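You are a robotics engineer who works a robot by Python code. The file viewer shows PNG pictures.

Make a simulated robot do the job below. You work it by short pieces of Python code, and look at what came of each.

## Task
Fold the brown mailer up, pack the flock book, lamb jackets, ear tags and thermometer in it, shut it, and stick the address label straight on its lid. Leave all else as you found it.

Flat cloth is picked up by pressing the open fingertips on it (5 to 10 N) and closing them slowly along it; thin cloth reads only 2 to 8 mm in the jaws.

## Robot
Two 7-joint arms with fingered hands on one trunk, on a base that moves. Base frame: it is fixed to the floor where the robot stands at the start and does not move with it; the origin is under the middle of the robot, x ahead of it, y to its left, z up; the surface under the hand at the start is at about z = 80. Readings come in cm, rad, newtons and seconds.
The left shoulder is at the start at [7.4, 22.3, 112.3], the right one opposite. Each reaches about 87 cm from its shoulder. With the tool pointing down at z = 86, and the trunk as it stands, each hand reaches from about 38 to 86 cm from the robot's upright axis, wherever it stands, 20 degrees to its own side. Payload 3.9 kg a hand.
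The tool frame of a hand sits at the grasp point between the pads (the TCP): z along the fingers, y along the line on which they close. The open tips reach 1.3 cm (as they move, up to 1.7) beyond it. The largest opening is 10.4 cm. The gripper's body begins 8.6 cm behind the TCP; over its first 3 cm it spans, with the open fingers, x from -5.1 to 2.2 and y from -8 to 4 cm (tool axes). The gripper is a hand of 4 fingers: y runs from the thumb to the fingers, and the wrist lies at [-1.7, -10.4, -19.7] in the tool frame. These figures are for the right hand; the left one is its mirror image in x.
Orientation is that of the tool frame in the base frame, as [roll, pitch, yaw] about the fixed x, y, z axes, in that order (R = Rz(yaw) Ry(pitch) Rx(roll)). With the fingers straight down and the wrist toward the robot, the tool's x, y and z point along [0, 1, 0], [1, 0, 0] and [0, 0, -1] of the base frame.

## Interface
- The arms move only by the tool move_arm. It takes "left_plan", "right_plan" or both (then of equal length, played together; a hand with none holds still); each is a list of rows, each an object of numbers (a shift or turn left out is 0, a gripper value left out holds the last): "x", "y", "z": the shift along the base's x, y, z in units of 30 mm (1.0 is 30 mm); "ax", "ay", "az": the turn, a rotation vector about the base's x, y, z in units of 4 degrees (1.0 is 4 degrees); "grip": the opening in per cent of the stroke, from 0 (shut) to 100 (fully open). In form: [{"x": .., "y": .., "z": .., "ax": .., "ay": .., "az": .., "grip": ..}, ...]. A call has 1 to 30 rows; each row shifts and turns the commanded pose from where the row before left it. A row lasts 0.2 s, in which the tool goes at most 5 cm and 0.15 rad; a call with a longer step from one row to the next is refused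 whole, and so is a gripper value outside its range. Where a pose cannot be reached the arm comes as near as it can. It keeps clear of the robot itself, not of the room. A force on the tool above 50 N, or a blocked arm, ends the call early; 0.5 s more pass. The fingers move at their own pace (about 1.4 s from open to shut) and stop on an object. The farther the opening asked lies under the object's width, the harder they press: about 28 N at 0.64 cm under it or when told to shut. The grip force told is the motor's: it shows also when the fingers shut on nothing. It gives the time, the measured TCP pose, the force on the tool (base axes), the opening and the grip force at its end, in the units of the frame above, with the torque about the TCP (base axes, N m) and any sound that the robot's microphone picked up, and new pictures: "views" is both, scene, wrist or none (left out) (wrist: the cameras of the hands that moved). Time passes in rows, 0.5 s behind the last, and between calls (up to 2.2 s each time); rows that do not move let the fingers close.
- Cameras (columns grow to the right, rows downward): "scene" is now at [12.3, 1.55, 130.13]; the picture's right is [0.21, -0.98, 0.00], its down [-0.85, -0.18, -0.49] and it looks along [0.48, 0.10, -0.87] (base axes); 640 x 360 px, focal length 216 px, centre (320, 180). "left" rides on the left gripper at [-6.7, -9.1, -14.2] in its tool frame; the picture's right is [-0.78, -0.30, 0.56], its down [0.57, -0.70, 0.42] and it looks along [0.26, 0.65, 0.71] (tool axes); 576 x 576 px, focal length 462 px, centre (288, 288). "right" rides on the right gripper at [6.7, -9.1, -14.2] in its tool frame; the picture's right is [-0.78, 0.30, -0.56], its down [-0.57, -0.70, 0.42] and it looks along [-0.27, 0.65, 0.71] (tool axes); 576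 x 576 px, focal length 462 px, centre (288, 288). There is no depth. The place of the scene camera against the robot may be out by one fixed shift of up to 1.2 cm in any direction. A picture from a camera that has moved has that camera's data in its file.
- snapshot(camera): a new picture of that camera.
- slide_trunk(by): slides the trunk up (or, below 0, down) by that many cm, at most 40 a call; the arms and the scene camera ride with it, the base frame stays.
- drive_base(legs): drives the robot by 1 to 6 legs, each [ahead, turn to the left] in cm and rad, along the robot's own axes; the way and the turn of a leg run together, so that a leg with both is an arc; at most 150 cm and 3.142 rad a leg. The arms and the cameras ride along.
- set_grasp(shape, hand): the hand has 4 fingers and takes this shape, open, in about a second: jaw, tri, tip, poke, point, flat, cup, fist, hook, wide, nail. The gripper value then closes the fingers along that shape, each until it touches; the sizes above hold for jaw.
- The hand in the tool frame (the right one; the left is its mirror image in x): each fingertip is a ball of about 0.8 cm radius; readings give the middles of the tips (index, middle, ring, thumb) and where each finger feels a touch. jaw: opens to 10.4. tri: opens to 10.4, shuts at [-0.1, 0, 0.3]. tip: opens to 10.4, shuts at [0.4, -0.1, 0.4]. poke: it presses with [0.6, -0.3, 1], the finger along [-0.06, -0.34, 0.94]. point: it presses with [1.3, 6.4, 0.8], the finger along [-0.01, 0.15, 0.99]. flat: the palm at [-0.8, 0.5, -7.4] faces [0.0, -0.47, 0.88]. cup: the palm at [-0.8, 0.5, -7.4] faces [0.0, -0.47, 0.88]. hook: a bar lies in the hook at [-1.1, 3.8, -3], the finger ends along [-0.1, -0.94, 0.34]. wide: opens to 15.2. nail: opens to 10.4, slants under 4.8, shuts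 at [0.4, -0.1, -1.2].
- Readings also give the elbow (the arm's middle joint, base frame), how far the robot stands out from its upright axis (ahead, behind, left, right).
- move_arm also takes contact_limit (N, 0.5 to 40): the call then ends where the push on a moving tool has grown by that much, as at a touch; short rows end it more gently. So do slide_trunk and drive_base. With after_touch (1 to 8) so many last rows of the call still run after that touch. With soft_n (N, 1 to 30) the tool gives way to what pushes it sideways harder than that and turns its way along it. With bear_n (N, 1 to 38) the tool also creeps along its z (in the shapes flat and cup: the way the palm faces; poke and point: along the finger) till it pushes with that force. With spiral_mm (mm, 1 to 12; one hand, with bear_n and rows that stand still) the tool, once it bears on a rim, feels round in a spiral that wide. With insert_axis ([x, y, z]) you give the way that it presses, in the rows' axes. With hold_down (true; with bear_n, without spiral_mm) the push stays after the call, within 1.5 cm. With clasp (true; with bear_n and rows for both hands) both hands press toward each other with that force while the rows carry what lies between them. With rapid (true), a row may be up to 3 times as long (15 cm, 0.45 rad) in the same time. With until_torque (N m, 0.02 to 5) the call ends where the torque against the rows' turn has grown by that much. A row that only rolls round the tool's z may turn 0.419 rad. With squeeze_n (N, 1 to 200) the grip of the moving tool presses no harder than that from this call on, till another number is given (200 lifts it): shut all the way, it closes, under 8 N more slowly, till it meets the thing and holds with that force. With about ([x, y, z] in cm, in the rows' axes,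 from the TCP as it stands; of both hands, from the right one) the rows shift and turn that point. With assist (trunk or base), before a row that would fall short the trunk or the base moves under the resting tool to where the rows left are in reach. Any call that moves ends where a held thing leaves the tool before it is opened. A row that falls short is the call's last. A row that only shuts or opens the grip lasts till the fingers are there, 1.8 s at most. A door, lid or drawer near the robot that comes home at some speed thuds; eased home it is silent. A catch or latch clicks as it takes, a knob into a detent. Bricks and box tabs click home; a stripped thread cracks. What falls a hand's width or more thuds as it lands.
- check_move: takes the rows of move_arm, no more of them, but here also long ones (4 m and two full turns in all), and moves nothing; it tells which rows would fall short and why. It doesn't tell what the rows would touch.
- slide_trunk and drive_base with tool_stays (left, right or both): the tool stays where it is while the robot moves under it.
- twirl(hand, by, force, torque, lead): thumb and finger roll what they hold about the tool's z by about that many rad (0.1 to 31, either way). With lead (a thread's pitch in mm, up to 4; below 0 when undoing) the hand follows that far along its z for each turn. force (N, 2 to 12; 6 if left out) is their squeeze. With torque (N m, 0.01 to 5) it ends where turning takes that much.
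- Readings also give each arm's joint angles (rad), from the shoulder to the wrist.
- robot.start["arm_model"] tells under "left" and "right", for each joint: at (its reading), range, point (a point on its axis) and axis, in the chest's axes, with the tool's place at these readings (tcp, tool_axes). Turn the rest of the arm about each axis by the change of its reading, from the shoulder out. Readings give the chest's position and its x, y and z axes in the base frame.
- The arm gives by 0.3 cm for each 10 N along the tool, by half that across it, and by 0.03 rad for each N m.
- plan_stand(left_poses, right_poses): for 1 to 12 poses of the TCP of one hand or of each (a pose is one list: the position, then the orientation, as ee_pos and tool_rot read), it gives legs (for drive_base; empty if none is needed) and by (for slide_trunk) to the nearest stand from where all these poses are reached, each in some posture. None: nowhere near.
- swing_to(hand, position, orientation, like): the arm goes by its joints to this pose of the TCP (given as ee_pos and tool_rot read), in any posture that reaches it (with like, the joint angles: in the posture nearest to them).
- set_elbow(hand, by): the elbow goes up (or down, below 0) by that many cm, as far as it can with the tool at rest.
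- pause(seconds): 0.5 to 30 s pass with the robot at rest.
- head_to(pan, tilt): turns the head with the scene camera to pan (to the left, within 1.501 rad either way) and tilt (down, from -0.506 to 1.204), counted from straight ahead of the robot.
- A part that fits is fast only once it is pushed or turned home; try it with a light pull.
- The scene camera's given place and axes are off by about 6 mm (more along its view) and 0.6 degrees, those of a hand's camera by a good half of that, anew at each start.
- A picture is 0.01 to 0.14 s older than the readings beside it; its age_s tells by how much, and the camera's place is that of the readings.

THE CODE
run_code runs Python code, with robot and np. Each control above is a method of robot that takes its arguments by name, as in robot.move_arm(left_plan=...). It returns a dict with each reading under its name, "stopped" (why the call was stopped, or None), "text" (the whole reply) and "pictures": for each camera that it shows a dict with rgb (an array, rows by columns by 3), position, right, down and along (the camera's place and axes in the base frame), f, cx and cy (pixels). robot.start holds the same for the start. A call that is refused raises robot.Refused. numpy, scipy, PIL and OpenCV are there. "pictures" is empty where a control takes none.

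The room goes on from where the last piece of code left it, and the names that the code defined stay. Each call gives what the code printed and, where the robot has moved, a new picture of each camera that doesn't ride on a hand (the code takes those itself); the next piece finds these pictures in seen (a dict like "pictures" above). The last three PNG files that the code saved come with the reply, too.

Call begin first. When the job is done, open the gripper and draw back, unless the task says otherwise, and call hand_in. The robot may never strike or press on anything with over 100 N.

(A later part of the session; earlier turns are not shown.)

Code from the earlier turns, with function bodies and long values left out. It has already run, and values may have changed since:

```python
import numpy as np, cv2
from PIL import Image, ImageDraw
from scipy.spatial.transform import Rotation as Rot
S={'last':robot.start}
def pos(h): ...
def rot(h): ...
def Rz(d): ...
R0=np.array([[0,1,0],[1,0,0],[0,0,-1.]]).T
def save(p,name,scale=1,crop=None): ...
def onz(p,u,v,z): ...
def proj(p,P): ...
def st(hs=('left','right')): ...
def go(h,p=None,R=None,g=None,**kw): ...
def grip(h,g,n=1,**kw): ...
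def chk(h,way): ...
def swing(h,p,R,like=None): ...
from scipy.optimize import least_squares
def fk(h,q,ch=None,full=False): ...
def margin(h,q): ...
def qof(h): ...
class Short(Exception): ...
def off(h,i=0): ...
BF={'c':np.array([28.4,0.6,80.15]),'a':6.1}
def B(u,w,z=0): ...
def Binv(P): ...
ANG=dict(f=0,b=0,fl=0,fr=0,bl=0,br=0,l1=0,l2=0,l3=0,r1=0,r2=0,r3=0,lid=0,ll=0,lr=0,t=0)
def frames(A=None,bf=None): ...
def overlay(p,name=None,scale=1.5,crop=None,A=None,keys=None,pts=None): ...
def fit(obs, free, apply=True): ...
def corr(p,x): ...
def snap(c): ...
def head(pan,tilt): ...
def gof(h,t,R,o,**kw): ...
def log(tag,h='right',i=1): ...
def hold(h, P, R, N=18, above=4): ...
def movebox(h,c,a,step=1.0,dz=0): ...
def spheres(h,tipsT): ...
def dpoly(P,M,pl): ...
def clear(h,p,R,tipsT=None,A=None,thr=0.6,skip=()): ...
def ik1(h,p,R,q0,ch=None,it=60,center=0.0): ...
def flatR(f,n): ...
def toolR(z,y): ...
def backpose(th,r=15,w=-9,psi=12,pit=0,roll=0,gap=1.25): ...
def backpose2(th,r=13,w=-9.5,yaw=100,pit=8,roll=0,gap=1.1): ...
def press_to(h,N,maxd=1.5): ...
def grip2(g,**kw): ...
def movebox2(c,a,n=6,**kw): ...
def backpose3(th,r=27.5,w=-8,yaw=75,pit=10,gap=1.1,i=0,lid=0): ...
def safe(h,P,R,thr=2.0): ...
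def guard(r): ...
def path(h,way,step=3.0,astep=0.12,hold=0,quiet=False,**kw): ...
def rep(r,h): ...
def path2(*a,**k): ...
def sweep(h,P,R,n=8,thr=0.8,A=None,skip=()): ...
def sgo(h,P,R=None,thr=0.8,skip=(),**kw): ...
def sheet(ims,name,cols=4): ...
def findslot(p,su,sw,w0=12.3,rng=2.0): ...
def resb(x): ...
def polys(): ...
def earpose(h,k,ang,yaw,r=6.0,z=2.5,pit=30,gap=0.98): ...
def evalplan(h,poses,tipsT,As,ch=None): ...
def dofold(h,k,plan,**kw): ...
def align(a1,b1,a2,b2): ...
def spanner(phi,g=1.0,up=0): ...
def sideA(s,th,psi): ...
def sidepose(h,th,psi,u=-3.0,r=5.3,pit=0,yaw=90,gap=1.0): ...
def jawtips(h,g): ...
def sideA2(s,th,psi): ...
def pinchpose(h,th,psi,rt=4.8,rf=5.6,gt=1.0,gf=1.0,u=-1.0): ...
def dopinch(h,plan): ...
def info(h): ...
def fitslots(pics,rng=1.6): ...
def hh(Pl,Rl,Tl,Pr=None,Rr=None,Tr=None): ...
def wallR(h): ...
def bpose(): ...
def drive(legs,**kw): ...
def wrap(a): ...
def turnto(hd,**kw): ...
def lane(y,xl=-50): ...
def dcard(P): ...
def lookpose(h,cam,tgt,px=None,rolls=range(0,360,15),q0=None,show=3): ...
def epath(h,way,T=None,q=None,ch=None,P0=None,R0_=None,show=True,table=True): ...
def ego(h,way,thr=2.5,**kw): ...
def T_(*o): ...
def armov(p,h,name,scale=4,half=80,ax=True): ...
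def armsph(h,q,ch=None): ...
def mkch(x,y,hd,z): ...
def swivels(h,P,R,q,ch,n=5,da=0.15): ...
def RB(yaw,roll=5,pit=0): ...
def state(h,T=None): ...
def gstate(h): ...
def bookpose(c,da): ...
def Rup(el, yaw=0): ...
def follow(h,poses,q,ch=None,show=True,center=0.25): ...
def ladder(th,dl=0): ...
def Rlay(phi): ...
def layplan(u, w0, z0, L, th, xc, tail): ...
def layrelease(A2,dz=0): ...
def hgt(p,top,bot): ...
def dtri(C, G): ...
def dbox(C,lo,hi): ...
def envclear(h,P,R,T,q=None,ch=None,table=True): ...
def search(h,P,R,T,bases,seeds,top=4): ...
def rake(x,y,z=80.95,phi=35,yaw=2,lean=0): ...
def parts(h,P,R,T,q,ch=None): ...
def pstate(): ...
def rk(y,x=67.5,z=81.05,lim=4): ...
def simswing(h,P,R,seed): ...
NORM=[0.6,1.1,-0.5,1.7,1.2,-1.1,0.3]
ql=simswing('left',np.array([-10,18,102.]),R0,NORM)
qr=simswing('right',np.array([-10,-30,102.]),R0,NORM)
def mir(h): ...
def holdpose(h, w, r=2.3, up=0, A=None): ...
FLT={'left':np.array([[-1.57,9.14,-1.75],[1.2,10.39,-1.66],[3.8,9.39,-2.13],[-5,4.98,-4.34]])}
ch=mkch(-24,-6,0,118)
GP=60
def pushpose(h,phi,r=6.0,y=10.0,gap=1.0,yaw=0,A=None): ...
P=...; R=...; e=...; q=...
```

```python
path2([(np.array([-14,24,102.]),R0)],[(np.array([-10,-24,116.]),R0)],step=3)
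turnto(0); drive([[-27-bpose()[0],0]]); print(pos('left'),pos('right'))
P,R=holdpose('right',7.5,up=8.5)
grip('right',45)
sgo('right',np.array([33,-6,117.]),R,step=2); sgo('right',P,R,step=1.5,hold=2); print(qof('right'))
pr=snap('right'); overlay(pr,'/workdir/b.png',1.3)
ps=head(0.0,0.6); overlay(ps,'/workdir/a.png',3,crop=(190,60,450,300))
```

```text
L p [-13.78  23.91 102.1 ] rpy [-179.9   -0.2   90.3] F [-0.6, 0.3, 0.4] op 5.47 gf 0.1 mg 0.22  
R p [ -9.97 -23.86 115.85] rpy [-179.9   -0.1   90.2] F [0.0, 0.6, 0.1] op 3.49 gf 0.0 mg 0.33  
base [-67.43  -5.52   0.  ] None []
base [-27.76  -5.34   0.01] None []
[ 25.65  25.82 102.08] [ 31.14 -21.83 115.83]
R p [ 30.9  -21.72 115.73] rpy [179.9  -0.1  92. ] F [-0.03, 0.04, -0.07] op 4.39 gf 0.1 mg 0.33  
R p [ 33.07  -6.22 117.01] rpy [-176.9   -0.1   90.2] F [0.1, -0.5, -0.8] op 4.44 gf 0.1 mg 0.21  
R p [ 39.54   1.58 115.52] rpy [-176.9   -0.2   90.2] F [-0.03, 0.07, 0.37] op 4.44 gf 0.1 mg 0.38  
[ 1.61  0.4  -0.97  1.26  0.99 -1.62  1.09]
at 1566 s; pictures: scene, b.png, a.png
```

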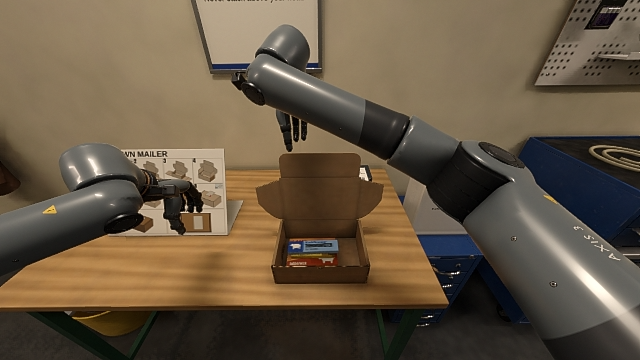

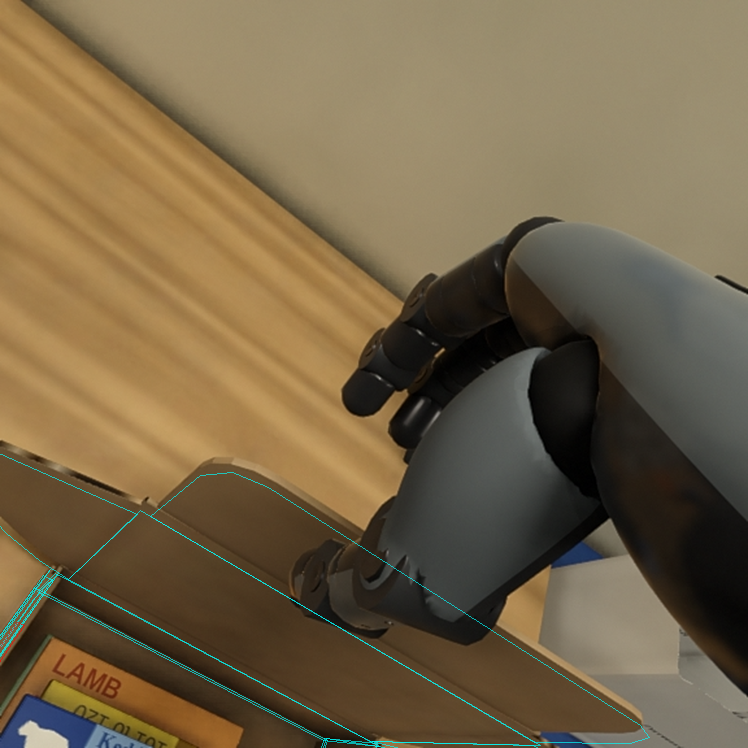

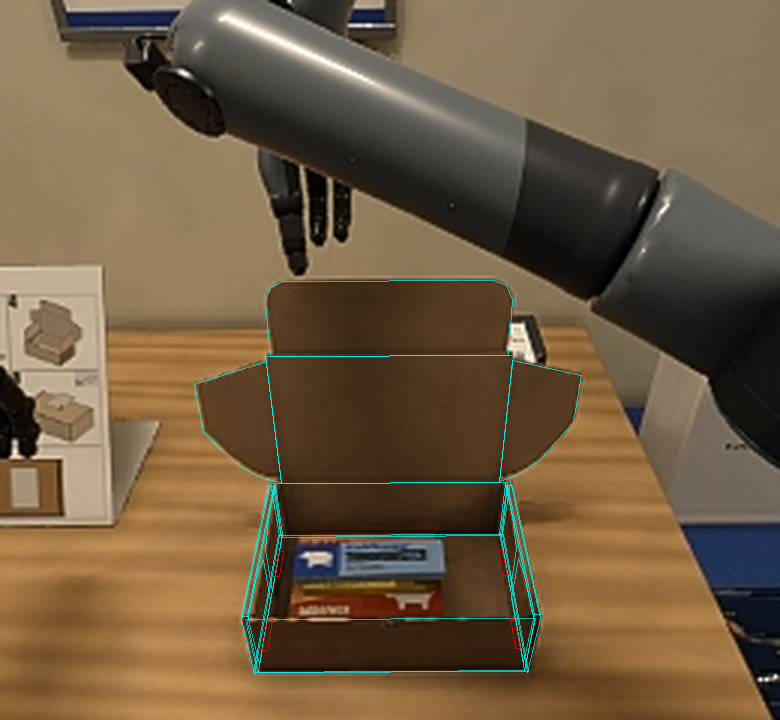

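```python
ANG['lid']=-2.5
P,R=holdpose('right',7.5); go('right',P,R,step=1.0,contact_limit=3,hold=1)
grip('right',15,squeeze_n=25); grip('right',0,n=3,squeeze_n=25); gstate('right')
grip('left',GP,squeeze_n=200)
Pl,Rl=pushpose('left',0,r=12,gap=2.4)
ego('left',[(np.array([26,24,100.]),Rot.from_rotvec(0.5*Rot.from_matrix(Rl@rot('left').T).as_rotvec()).as_matrix()@rot('left')),(Pl,Rl)],step=2,astep=0.1)
Pl,Rl=pushpose('left',0,gap=2.2); sgo('left',Pl,Rl,step=1.0,thr=0.3,contact_limit=3,hold=2); state('left')
pl=snap('left'); overlay(pl,'/workdir/b.png',1.3)
ps=snap('scene'); overlay(ps,'/workdir/a.png',3,crop=(190,60,450,300))
```

```text
R p [ 39.43   1.6  106.84] rpy [-176.9    0.2   89.7] F [-0.1, 0.4, 0.3] op 4.44 gf 0.1 mg 0.46  
R p [ 39.43   1.58 106.84] rpy [-176.9    0.2   89.7] F [-0.16, 0.25, -0.05] op 1.56 gf 0.1 mg 0.46  
R p [ 39.44   1.59 106.82] rpy [-176.9    0.2   89.9] F [-0.11, 0.17, 0.44] op 0.0 gf 25.0 mg 0.46 imrT 
  t 1572.9 F [-0.11, 0.17, 0.44] op 0.0 gf 25.0 None 
      tips [[0.49, 0.44], [0.52, 0.39], [0.53, 0.15], [-0.82, 0.16]] touch [[-0.03, 0.45], [-0.04, 0.4], [0.05, 0.12], [-0.32, 0.14]]
L p [ 25.55  25.78 101.97] rpy [-179.7   -0.3   92.2] F [0.32, -0.24, -0.26] op 6.16 gf 0.0 mg 0.22  
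  path {'card': (5.3, 'ringP'), 'wall': (40.1, 'ringP'), 'table': (12.5, 'wrist'), 'box': (4.0, 'idxT')} mg 0.25 err 0.000
L p [37.42 18.04 99.38] rpy [ 70.7  89.8 -19.4] F [0.2, 0.8, -0.3] op 6.18 gf 0.0 mg 0.74  
L p [37.22 12.09 99.39] rpy [ 70.7  89.8 -19.3] F [-0.47, -0.16, 0.33] op 6.18 gf 0.1 mg 0.82  
   q [ 0.33  0.69 -0.1   1.57  2.05 -0.79  0.35] {'card': (8.7, 'ringK'), 'wall': (40.2, 'ringP'), 'table': (12.4, 'wrist'), 'box': (0.2, 'midT')}
at 1580 s; pictures: scene, b.png, a.png
```

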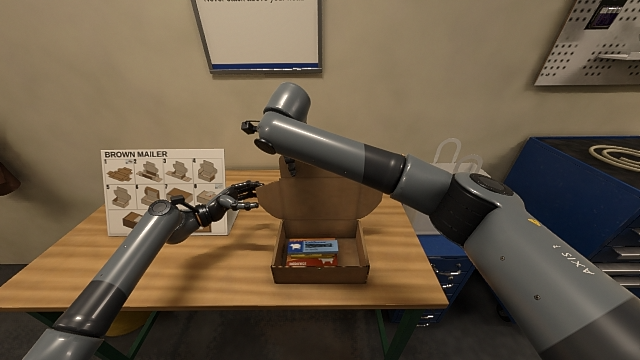

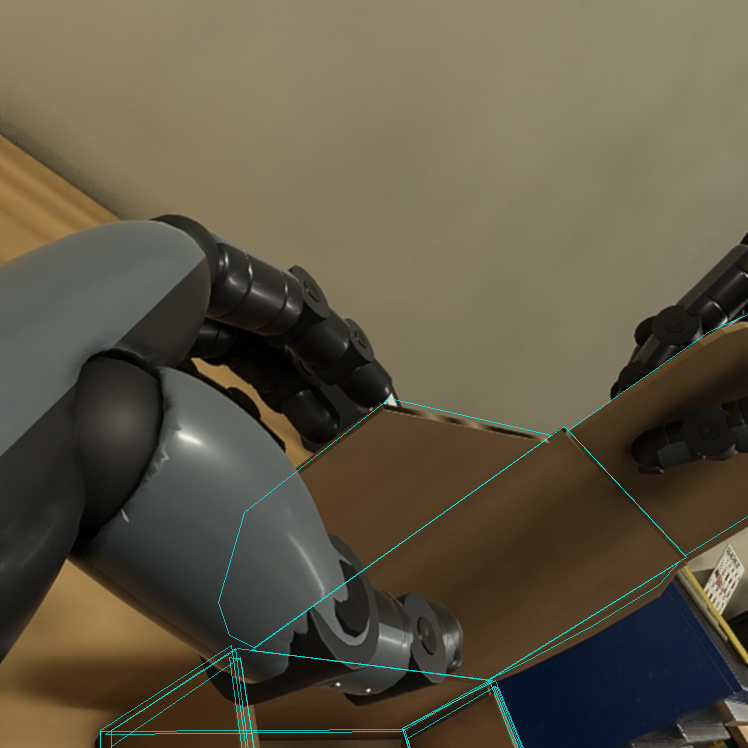

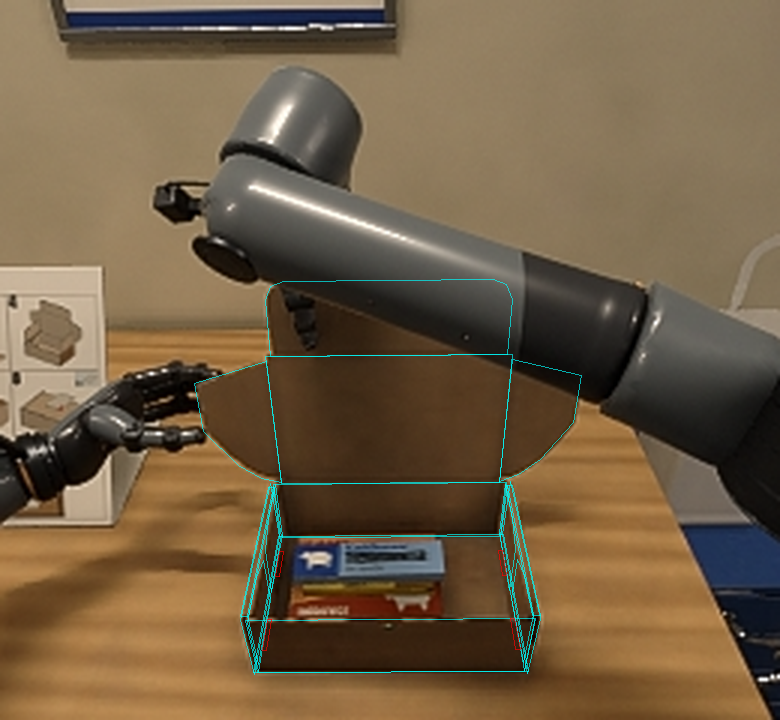

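```python
def yawof(phi): return float(np.interp(phi,[0,70,90,110,135,150],[0,0,3,8,15,18]))
def dopush(h,phis,**kw):
    for phi in phis:
        P,R=pushpose(h,phi,yaw=yawof(phi),**kw); go(h,P,R,step=0.5,astep=0.05,hold=3,quiet=True); log(phi,h)
dopush('left',[0,12,24,36,48,60,75,90])
ANG['ll']=90
pl=snap('left'); overlay(pl,'/workdir/b.png',1.3)
pr=snap('right'); overlay(pr,'/workdir/c.png',1.3)
ps=snap('scene'); overlay(ps,'/workdir/a.png',3,crop=(190,60,450,300))
```

```text
0 [ 9.77 17.76 18.21] [0.55, 0.06, 0.17] [-0.27, -1.08, 0.11] [1, 0, 0, 0] None []
12 [ 8.76 17.73 18.18] [1.32, -0.27, 0.53] [-0.72, -0.48, 0.06] [1, 0, 0, 0] None []
24 [ 7.32 17.65 18.31] [2.24, -0.21, -0.3] [-1.88, 1.07, 0.23] [1, 0, 0, 0] None []
36 [ 6.29 17.11 18.48] [2.74, 0.51, -0.17] [-1.58, 0.21, -0.21] [1, 0, 0, 0] None []
48 [ 5.22 16.45 18.54] [2.06, 0.82, 0.26] [-1.9, 0.35, 0.14] [1, 0, 0, 0] None []
60 [ 4.28 15.49 18.49] [1.45, 1.45, 0.42] [-1.8, -0.36, 0.18] [1, 1, 0, 0] None []
75 [ 3.14 14.06 18.61] [1.15, 1.22, -0.12] [-1.11, -1.59, 0.24] [0, 1, 0, 0] None []
90 [ 2.7  12.68 18.76] [0.11, 1.56, 0.34] [-0.89, -1.66, 0.09] [0, 1, 0, 0] None []
at 1593 s; pictures: scene, b.png, c.png, a.png
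```

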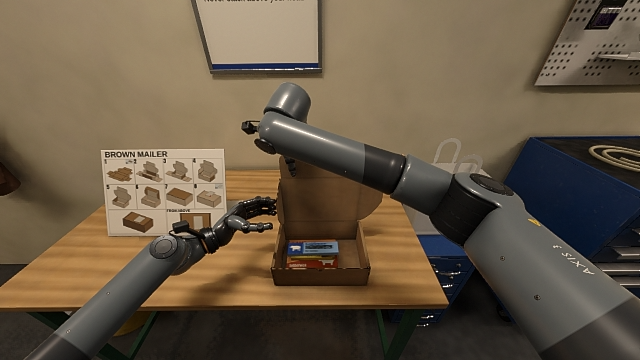

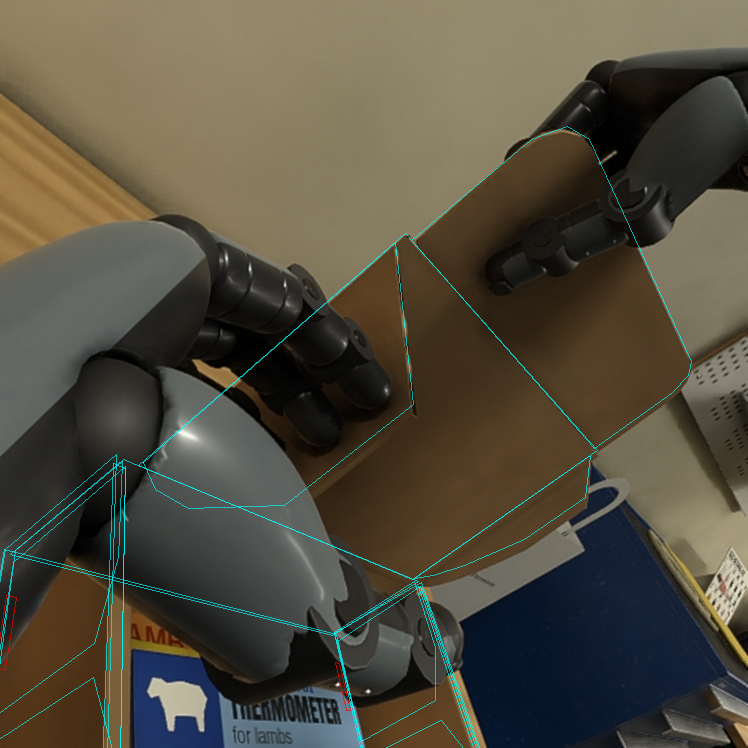

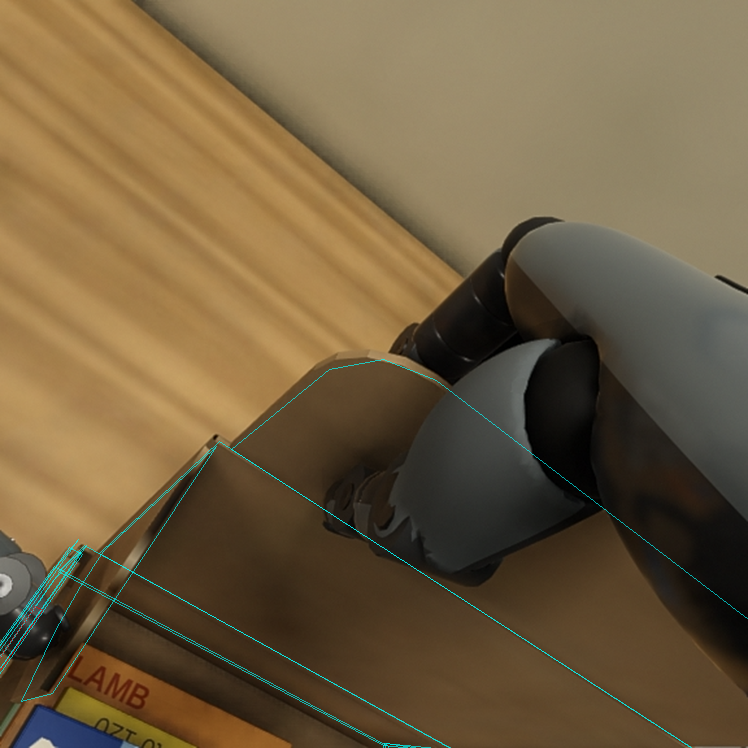

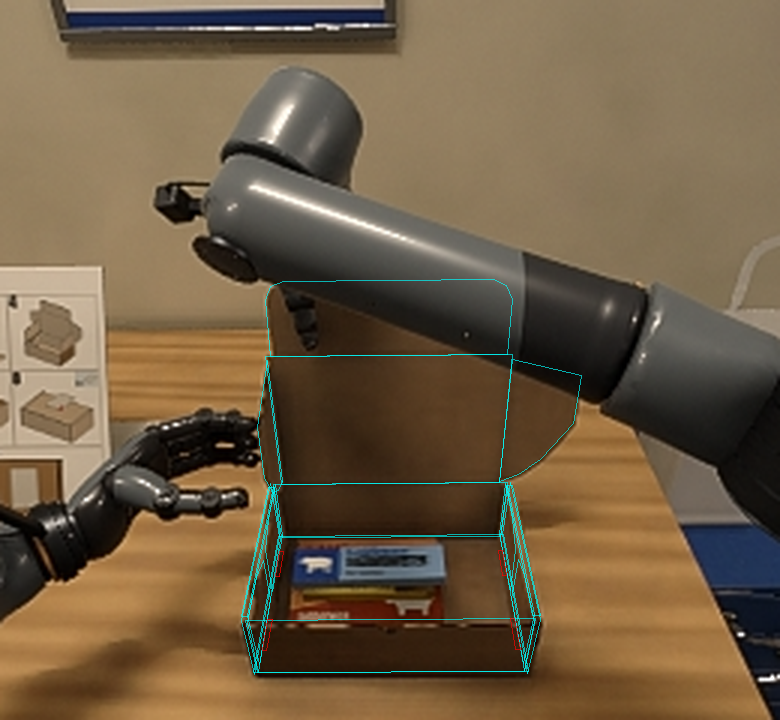

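```python
dopush('left',[102,114,126])
pr0=snap('right')
dopush('left',[110,95,85,75,62])
pl=snap('left');pr=snap('right')
ims=[overlay(pr,None,2.5,crop=(0,300,220,576),A={'ll':a},keys=['ll','lid']) for a in (75,85)]+[overlay(pr0,None,2.5,crop=(0,300,220,576),A={'ll':126},keys=['ll','lid'])]
Image.fromarray(np.hstack([np.array(i) for i in ims])).save('/workdir/c.png')
overlay(pl,'/workdir/b.png',1.3,A={'ll':85})
```

```text
102 [ 2.94 11.41 18.74] [-0.45, 1.59, 0.28] [0.23, -2.1, -0.51] [0, 1, 0, 0] None []
114 [ 2.82 10.34 18.65] [-0.91, 1.3, 0.37] [-0.24, -1.71, 0.21] [0, 1, 0, 0] None []
126 [ 3.47  8.92 18.58] [-1.05, 1.88, 0.32] [0.45, -1.94, -0.02] [0, 1, 0, 0] None []
110 [ 3.06 10.49 18.66] [-0.39, 0.79, -0.05] [0.07, -1.94, -0.16] [0, 1, 0, 0] None []
95 [ 2.78 12.12 18.62] [-0.06, 0.5, 0.19] [-0.02, -0.7, -0.09] [0, 1, 0, 0] None []
85 [ 3.14 13.32 18.73] [-0.34, 0.01, -0.09] [0.05, -0.97, -0.03] [] None []
75 [ 3.27 14.17 18.8 ] [0.24, -0.1, 0.09] [0.16, -0.86, -0.14] [] None []
62 [ 4.27 15.49 18.51] [-0.08, -0.02, 0.03] [-0.51, -0.56, -0.01] [] None []
at 1606 s; pictures: scene, c.png, b.png
```

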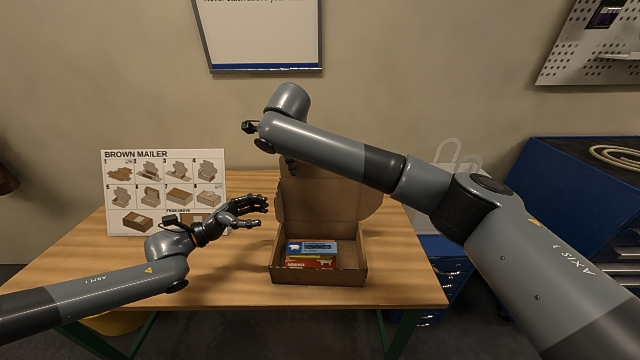

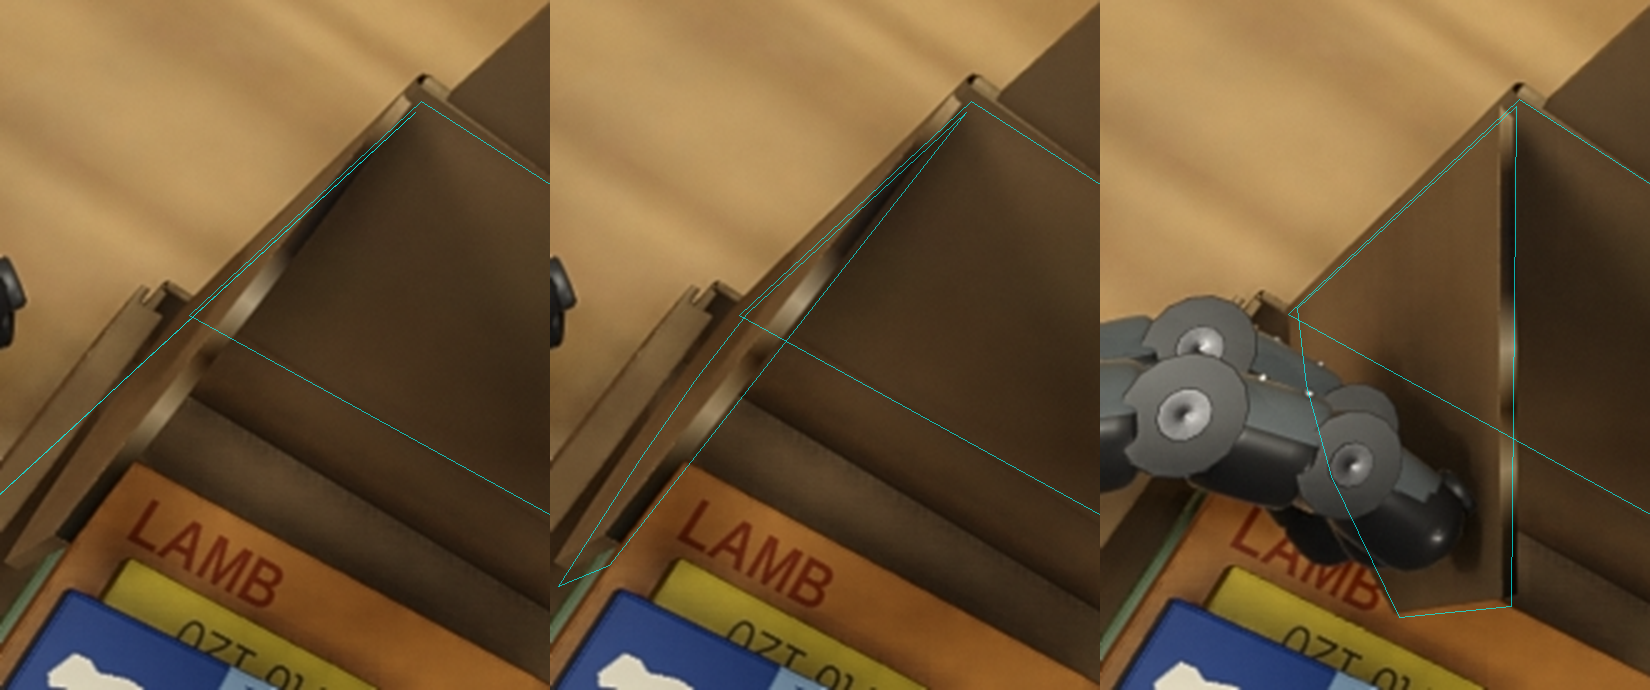

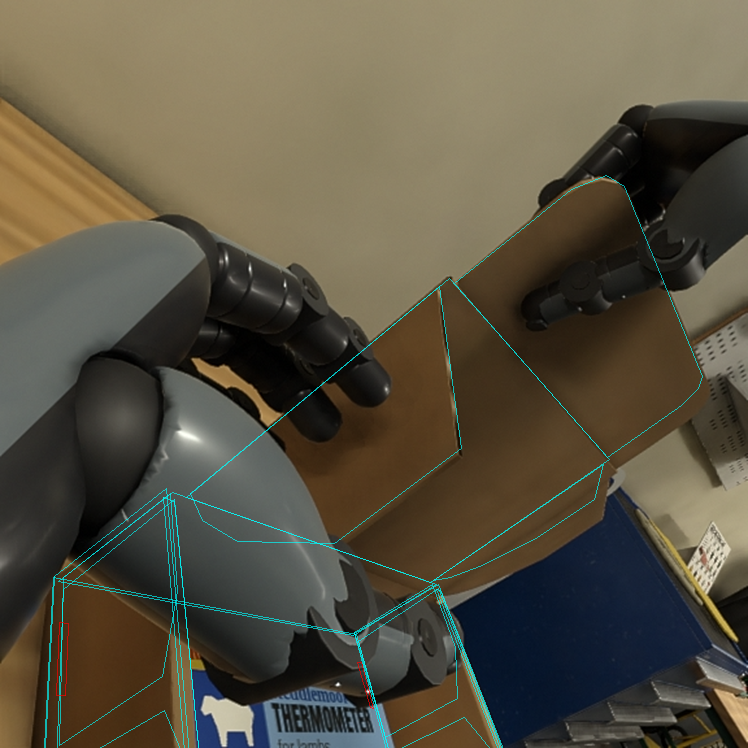

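```python
dopush('left',[85,110,122,129,105,85,62])
go('left',pos('left')+[-3,8,0],None,step=1.5)
try: grip('right',45,squeeze_n=200)
except Short: print('short',S['last']['stopped'])
go('right',pos('right')+[0.4,0,8],None,step=1.5)
go('right',np.array([30,-2,117.]),None,step=1.5)
L=lookpose('right',B(-3,3,42),B(0,3,5),px=(170,400),show=2)
sgo('right',L[0],L[1],step=2,hold=2,thr=1.5)
pr=snap('right'); overlay(pr,'/workdir/b.png',1.6,A={'ll':90}); save(pr,'/workdir/c.png',1.6)
```

```text
85 [ 2.88 13.03 18.56] [0.4, 0.09, -0.07] [-0.31, -0.53, -0.06] [] None []
110 [ 2.79 10.73 18.72] [0.15, 0.96, -0.13] [-0.44, -1.09, -0.05] [0, 1, 0, 0] None []
122 [ 3.18  9.34 18.76] [-0.94, 0.65, 0.05] [0.34, -0.88, 0.27] [0, 1, 0, 0] None []
129 [ 3.45  8.77 18.7 ] [-0.96, 0.97, 0.6] [0.41, -1.37, 0.08] [0, 1, 0, 0] None []
105 [ 2.89 11.07 18.48] [0.21, 0.23, 0.27] [0.04, -0.88, -0.25] [0, 1, 0, 0] None []
85 [ 2.97 13.2  18.65] [-0.29, 0.02, -0.12] [-0.19, -0.38, 0.03] [] None []
62 [ 3.98 15.38 18.54] [-0.3, -0.18, -0.14] [0.05, -0.38, -0.23] [] None []
L p [27.14 17.88 99.86] rpy [-149.3   89.8  120.7] F [-0.3, 0.2, 0.0] op 6.19 gf 0.0 mg 0.64  
R p [ 39.39   1.47 106.83] rpy [-176.9    0.2   89.7] F [0.05, 0.02, -0.21] op 4.53 gf 0.2 mg 0.46  
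R p [ 39.81   1.5  114.81] rpy [-176.9    0.2   89.7] F [0.1, -0.5, -0.2] op 4.53 gf 0.1 mg 0.38  
R p [ 30.22  -2.   116.95] rpy [-176.5    0.1   89.7] F [-0.7, -0.6, 0.1] op 4.53 gf 0.0 mg 0.21  
1.55 [ 27.21  -7.17 104.49] [-159.68  -15.28   33.34] [ 1.56  0.96 -1.34  2.09  1.33 -1.53  2.5 ] {'card': (38.9, 'thT'), 'wall': (51.9, 'idxP'), 'table': (21.8, 'ringT'), 'box': (6.3, 'idxD')}
1.46 [ 28.33  -7.35 104.58] [-160.62  -14.49   48.54] [ 1.49  0.98 -1.28  2.05  1.29 -1.47  2.18] {'card': (38.5, 'idxT'), 'wall': (49.8, 'idxP'), 'table': (22.0, 'ringT'), 'box': (4.5, 'idxD')}
R p [ 27.15  -7.18 104.61] rpy [-159.8  -15.1   33.3] F [-0.63, -0.2, -0.44] op 4.53 gf 0.0 mg 0.23
at 1628 s; pictures: scene, b.png, c.png
```

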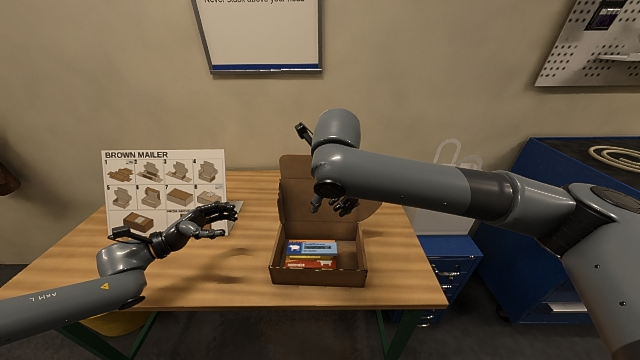

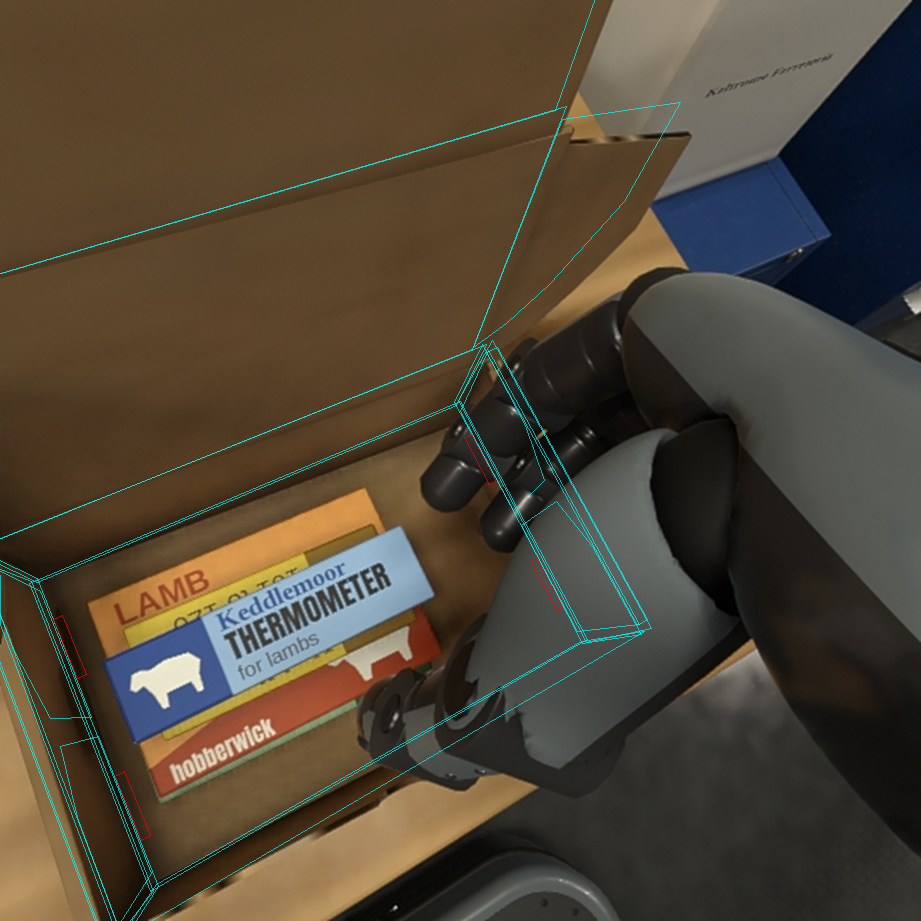

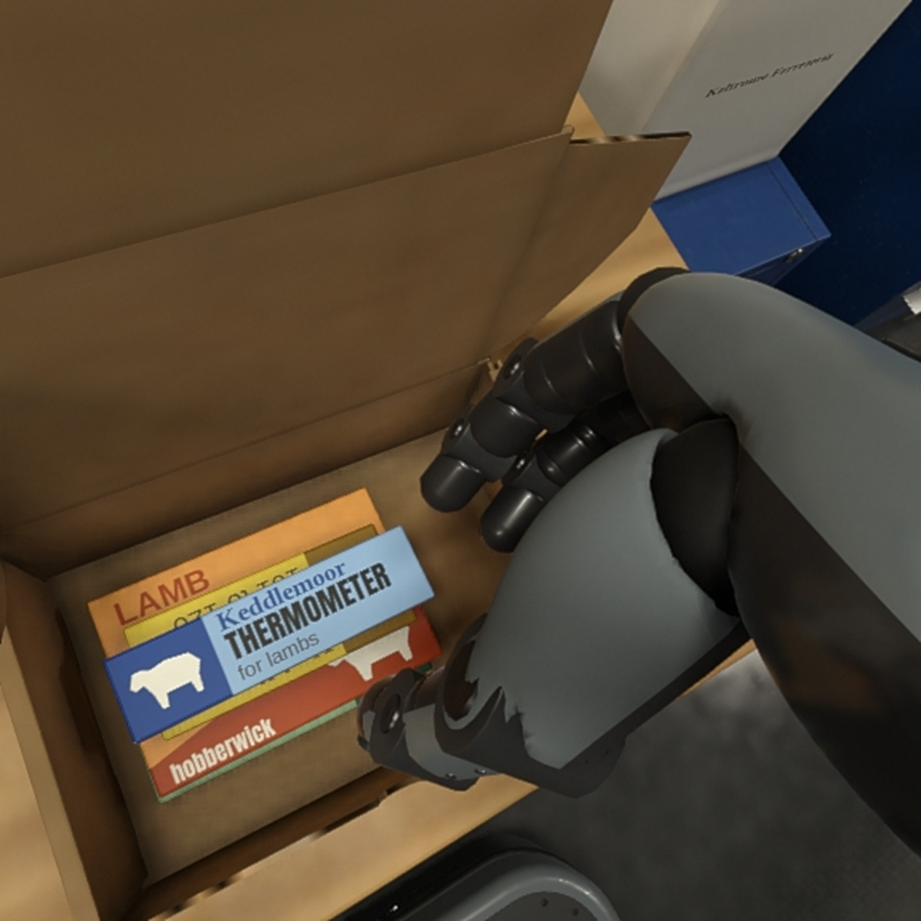

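```python
prA=pr
go('left',np.array([24,30,100.]),None,step=2)
L=lookpose('right',B(-12,11.7,42),B(2,11.7,12),px=(150,380),show=2)
sgo('right',L[0]+[0,0,3],L[1],step=2,thr=1.5,skip=())
sgo('right',L[0],L[1],step=2,hold=2,thr=1.5)
prB=snap('right'); save(prB,'/workdir/c.png',3,crop=(0,200,330,576))
```

```text
L p [ 23.81  29.93 100.09] rpy [-144.5   89.8  125.5] F [1.3, 0.1, 0.0] op 6.19 gf 0.1 mg 0.81  
1.72 [ 26.89   0.97 107.05] [178.61 -12.57  82.32] [ 1.63  0.83 -1.37  2.09  1.02 -1.4   1.91] {'card': (31.9, 'idxT'), 'wall': (51.2, 'idxP'), 'table': (25.6, 'ringT'), 'box': (6.0, 'idxP')}
1.64 [ 25.73   0.7  106.51] [-179.72  -18.69   68.27] [ 1.63  0.82 -1.39  2.15  1.   -1.49  2.23] {'card': (33.2, 'idxT'), 'wall': (52.7, 'idxP'), 'table': (24.7, 'ringT'), 'box': (7.5, 'idxP')}
R p [ 26.76   0.83 109.89] rpy [178.4 -12.5  82.5] F [-0.1, 0.2, 0.0] op 4.53 gf 0.1 mg 0.43  
R p [ 26.9    1.06 107.07] rpy [178.8 -12.7  82.4] F [0.06, -0.25, 0.17] op 4.53 gf 0.1 mg 0.43
at 1633 s; pictures: scene, c.png
```

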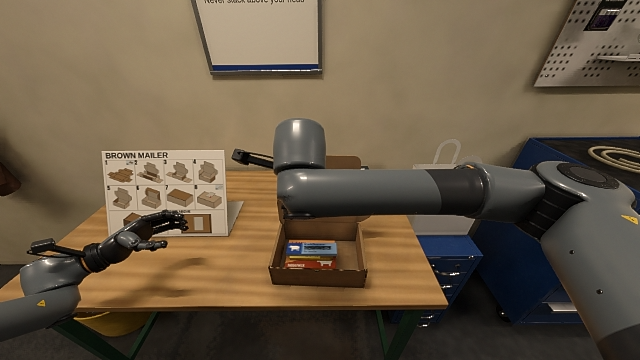

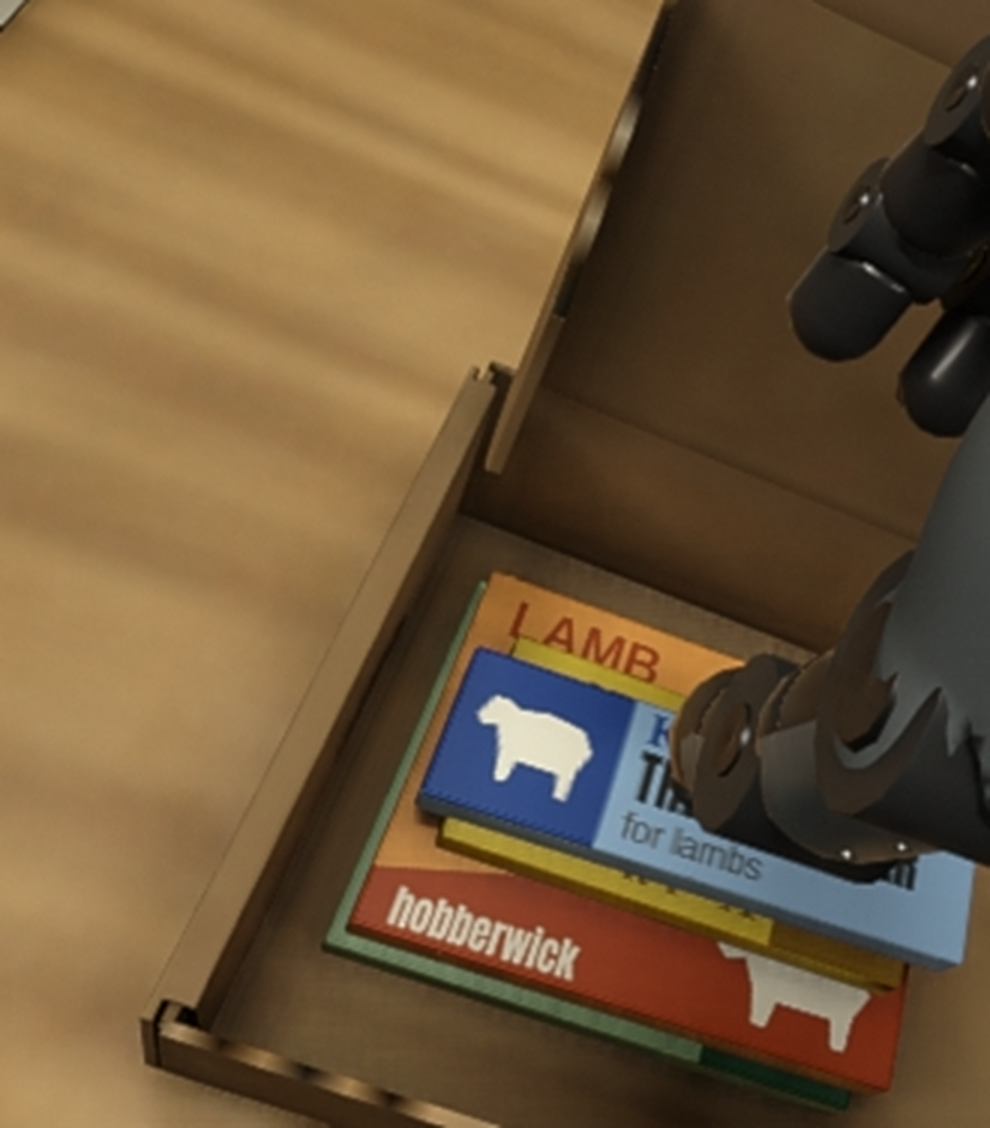

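```python
def fit2(obs,free,apply=True):
    def unpack(x):
        A={};bf={'c':BF['c'].copy(),'a':BF['a']}
        for k_,v in zip(free,x):
            if k_=='cx': bf['c'][0]=v
            elif k_=='cy': bf['c'][1]=v
            elif k_=='a': bf['a']=v
            else: A[k_]=v
        return A,bf
    def res(x):
        A,bf=unpack(x);F=frames(A,bf)
        return np.concatenate([proj(p,(F[k_]@np.array([*c,1.]))[:3])-np.array([u,v]) for p,u,v,k_,c in obs])
    x0=[BF['c'][0] if k_=='cx' else BF['c'][1] if k_=='cy' else BF['a'] if k_=='a' else ANG[k_] for k_ in free]
    s=least_squares(res,x0);A,bf=unpack(s.x)
    print({k_:round(float(v),2) for k_,v in zip(free,s.x)},'res',np.round(s.fun,1))
    if apply: ANG.update(A);BF.update(bf)
a=lambda u,v:(prA,u/1.6,v/1.6);b=lambda u,v:(prB,u/3,v/3+200)
obs=[(*a(48,578),'base',(8,12.04,0.15)),(*a(146,874),'base',(-8,12.04,0.15)),(*a(570,128),'lid',(15.85,-11.7,0)),(*a(487,359),'lid',(0,-11.7,0)),
 (*b(461,513),'base',(8,12.04,0.15)),(*b(150,1018),'base',(-8.3,12.85,8.3)),(*b(476,367),'base',(8.3,12.85,8.3)),(*b(559,316),'ll',(7.3,-13,0)),(*b(493,472),'ll',(7.3,-7,0)),(*a(690,135),'lr',(7.3,13,0))]
fit2(obs,['cx','cy','a','lid','ll','lr'])
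overlay(prB,'/workdir/c.png',3,crop=(0,200,330,576)); overlay(prA,'/workdir/b.png',1.6)
print([Binv(onz(prB,u/3,v/3+200,z)) for u,v,z in ((324,944,81.6),(481,583,81.6),(347,927,83),(494,574,83),(417,795,86),(476,648,86))])
```

```text
{'cx': 29.72, 'cy': -5.58, 'a': -2.24, 'lid': -2.0, 'll': 95.33, 'lr': -6.09} res [-3.2 -0.9  1.8  5.8  4.3 -1.  -6.4  1.  -3.2 -2.4  0.1 -0.3 -0.4 -2.3  0.6 -2.  -0.4  1.4  6.8 -5.5]
[array([-4.93, 10.27,  1.45]), array([ 5.4 , 10.24,  1.45]), array([-4.68,  9.93,  2.85]), array([ 5.18, 10.01,  2.85]), array([-2.1 ,  9.67,  5.85]), array([1.78, 9.74, 5.85])]
at 1633 s; pictures: c.png, b.png
```

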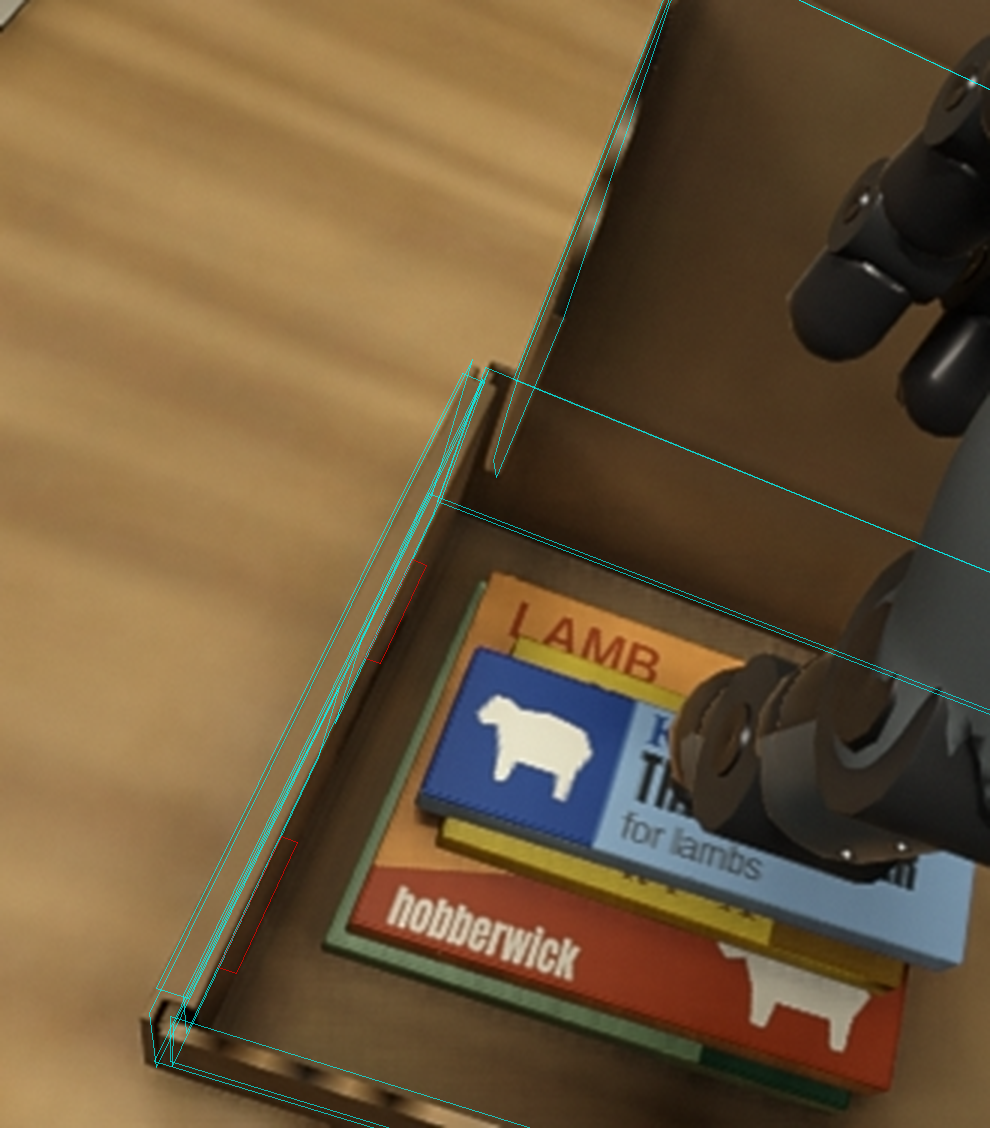

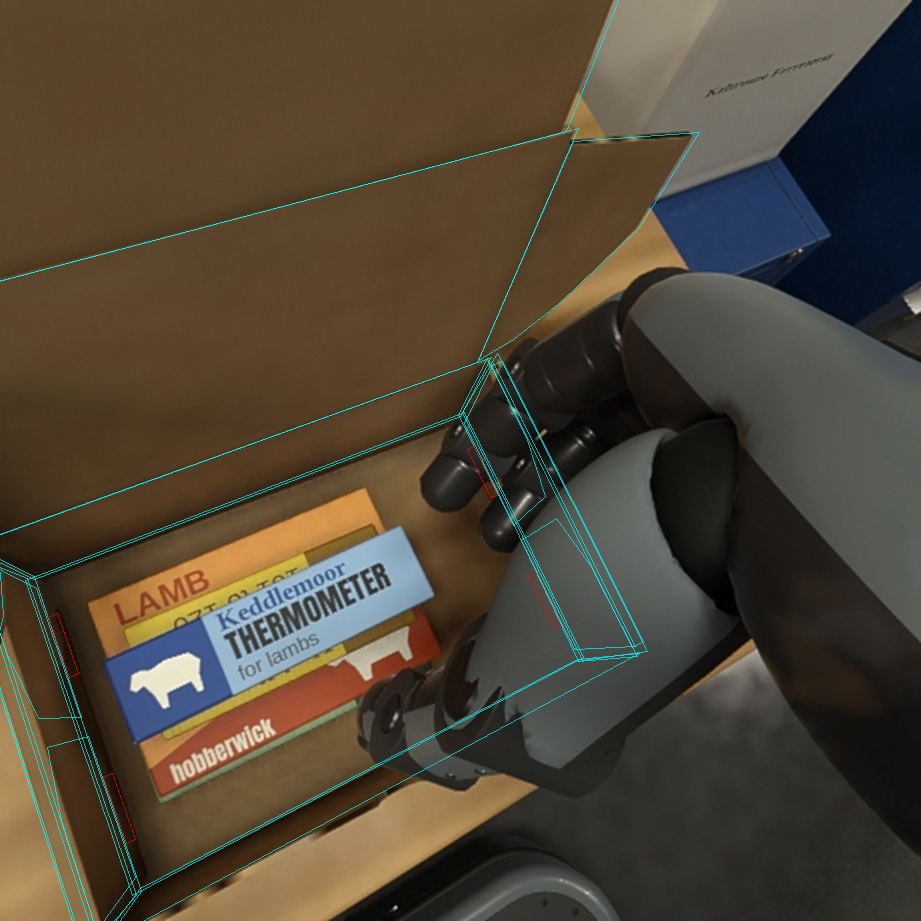

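```python
ANG['ll']=94.5;ANG['lr']=-7
sgo('right',np.array([25,-22,112.]),Rz(20)@R0,step=2.5,thr=1.5)
grip('right',GP)
Pr,Rr=pushpose('right',-7,r=12.5,gap=2.4)
mid=Rot.from_rotvec(0.5*Rot.from_matrix(Rr@rot('right').T).as_rotvec()).as_matrix()@rot('right')
sgo('right',np.array([26,-34,104.]),mid,step=2.5,astep=0.1,thr=1.5)
sgo('right',Pr,Rr,step=2,astep=0.1,thr=1.0); print(qof('right'))
grip('left',45)
P,R=holdpose('left',-7.5,up=8.5)
mid=Rot.from_rotvec(0.5*Rot.from_matrix(R@rot('left').T).as_rotvec()).as_matrix()@rot('left')
ego('left',[(np.array([26,24,108.]),mid),(np.array([31,10,118.]),R),(np.array([34,-6,117.5]),R)],step=2.5,astep=0.1)
sgo('left',P,R,step=1.5,hold=2); print(qof('left'))
pl=snap('left'); overlay(pl,'/workdir/b.png',1.3)
ps=snap('scene'); overlay(ps,'/workdir/a.png',3,crop=(190,60,450,300))
```

```text
R p [ 25.06 -22.27 112.09] rpy [179.9  -0.2 109.8] F [0.2, 1.1, 1.6] op 4.55 gf 0.0 mg 0.18  
R p [ 25.09 -22.22 112.07] rpy [179.9  -0.2 109.7] F [0.41, -0.06, -0.11] op 6.15 gf 0.1 mg 0.18  
R p [ 25.9  -33.79 103.89] rpy [173.5 -44.9 103.5] F [0.5, -0.2, -0.3] op 6.1 gf 0.1 mg 0.14  
R p [ 37.54 -30.35  99.33] rpy [-59.2 -89.6 -32.9] F [0.6, 0.3, 0.4] op 6.1 gf 0.0 mg 0.17  
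[ 0.41  1.03 -0.36  1.35  2.69 -0.77 -0.03]
L p [ 23.96  29.71 100.  ] rpy [-144.5   89.8  125.5] F [0.34, 0.0, -0.12] op 4.67 gf 0.1 mg 0.82  
  path {'card': (17.0, 'ringP'), 'wall': (43.5, 'ringP'), 'table': (15.7, 'cap'), 'box': (4.2, 'midT')} mg 0.00 err 0.395
Traceback (most recent call last):
  File "code205", line 11, in <module>
    ego('left',[(np.array([26,24,108.]),mid),(np.array([31,10,118.]),R),(np.array([34,-6,117.5]),R)],step=2.5,astep=0.1)
    ~~~^^^^^^^^^^^^^^^^^^^^^^^^^^^^^^^^^^^^^^^^^^^^^^^^^^^^^^^^^^^^^^^^^^^^^^^^^^^^^^^^^^^^^^^^^^^^^^^^^^^^^^^^^^^^^^^^^
  File "code122", line 18, in ego
    if m<thr or e>0.01: raise Short('env')
                        ^^^^^^^^^^^^^^^^^^
Short: env
at 1642 s; pictures: scene
```

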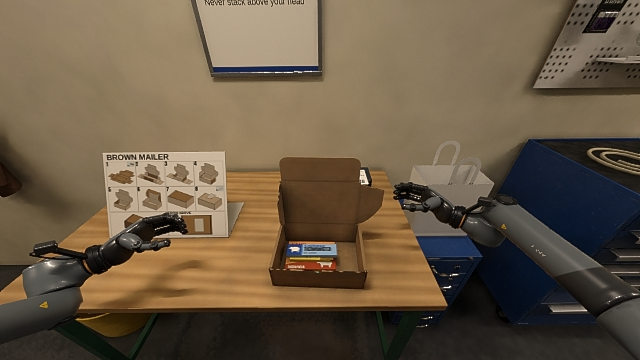

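```python
print(qof('left'))
for way in ([(np.array([32,22,102.]),mid),(np.array([37,16,112.]),R),(np.array([38,10,117.]),R),(P+[0,0,1.5],R)],[(np.array([33,20,100.]),mid),(np.array([36,17,104.]),R),(np.array([40,14,116.]),R),(P+[0,0,1.5],R)]):
    epath('left',way); chk('left',way)
```

```text
[ 0.52  1.64 -1.32  1.62  0.66  1.1   2.18]
  path {'card': (11.7, 'ringD'), 'wall': (38.4, 'ringP'), 'table': (14.2, 'cap'), 'box': (3.5, 'idxT')} mg 0.00 err 0.400
left hand would fall short: row 2, 3, 4 (row 2: joint 3, 7 at its end (1 is at the shoulder); short by 6.9 cm and 0.419 rad; another posture of the arm reaches the last pose; with assist the robot looks for a place from which the rows are in reach)
left fingertips at the last pose, as now bent (base frame): [[42.2, -14.4, 116.3], [42.3, -12.3, 116.3], [42.4, -10.2, 116.7], [35.9, -13.1, 116.8]]
  path {'card': (10.1, 'ringP'), 'wall': (37.5, 'ringP'), 'table': (13.8, 'cap'), 'box': (2.1, 'idxT')} mg 0.00 err 0.400
left hand would fall short: row 2, 3, 4 (row 2: joint 3, 7 at its end (1 is at the shoulder); short by 2.8 cm and 0.367 rad; another posture of the arm reaches the last pose; with assist the robot looks for a place from which the rows are in reach)
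left fingertips at the last pose, as now bent (base frame): [[42.2, -14.4, 116.3], [42.3, -12.3, 116.3], [42.4, -10.2, 116.7], [35.9, -13.1, 116.8]]
at 1642 s; pictures: scene
```

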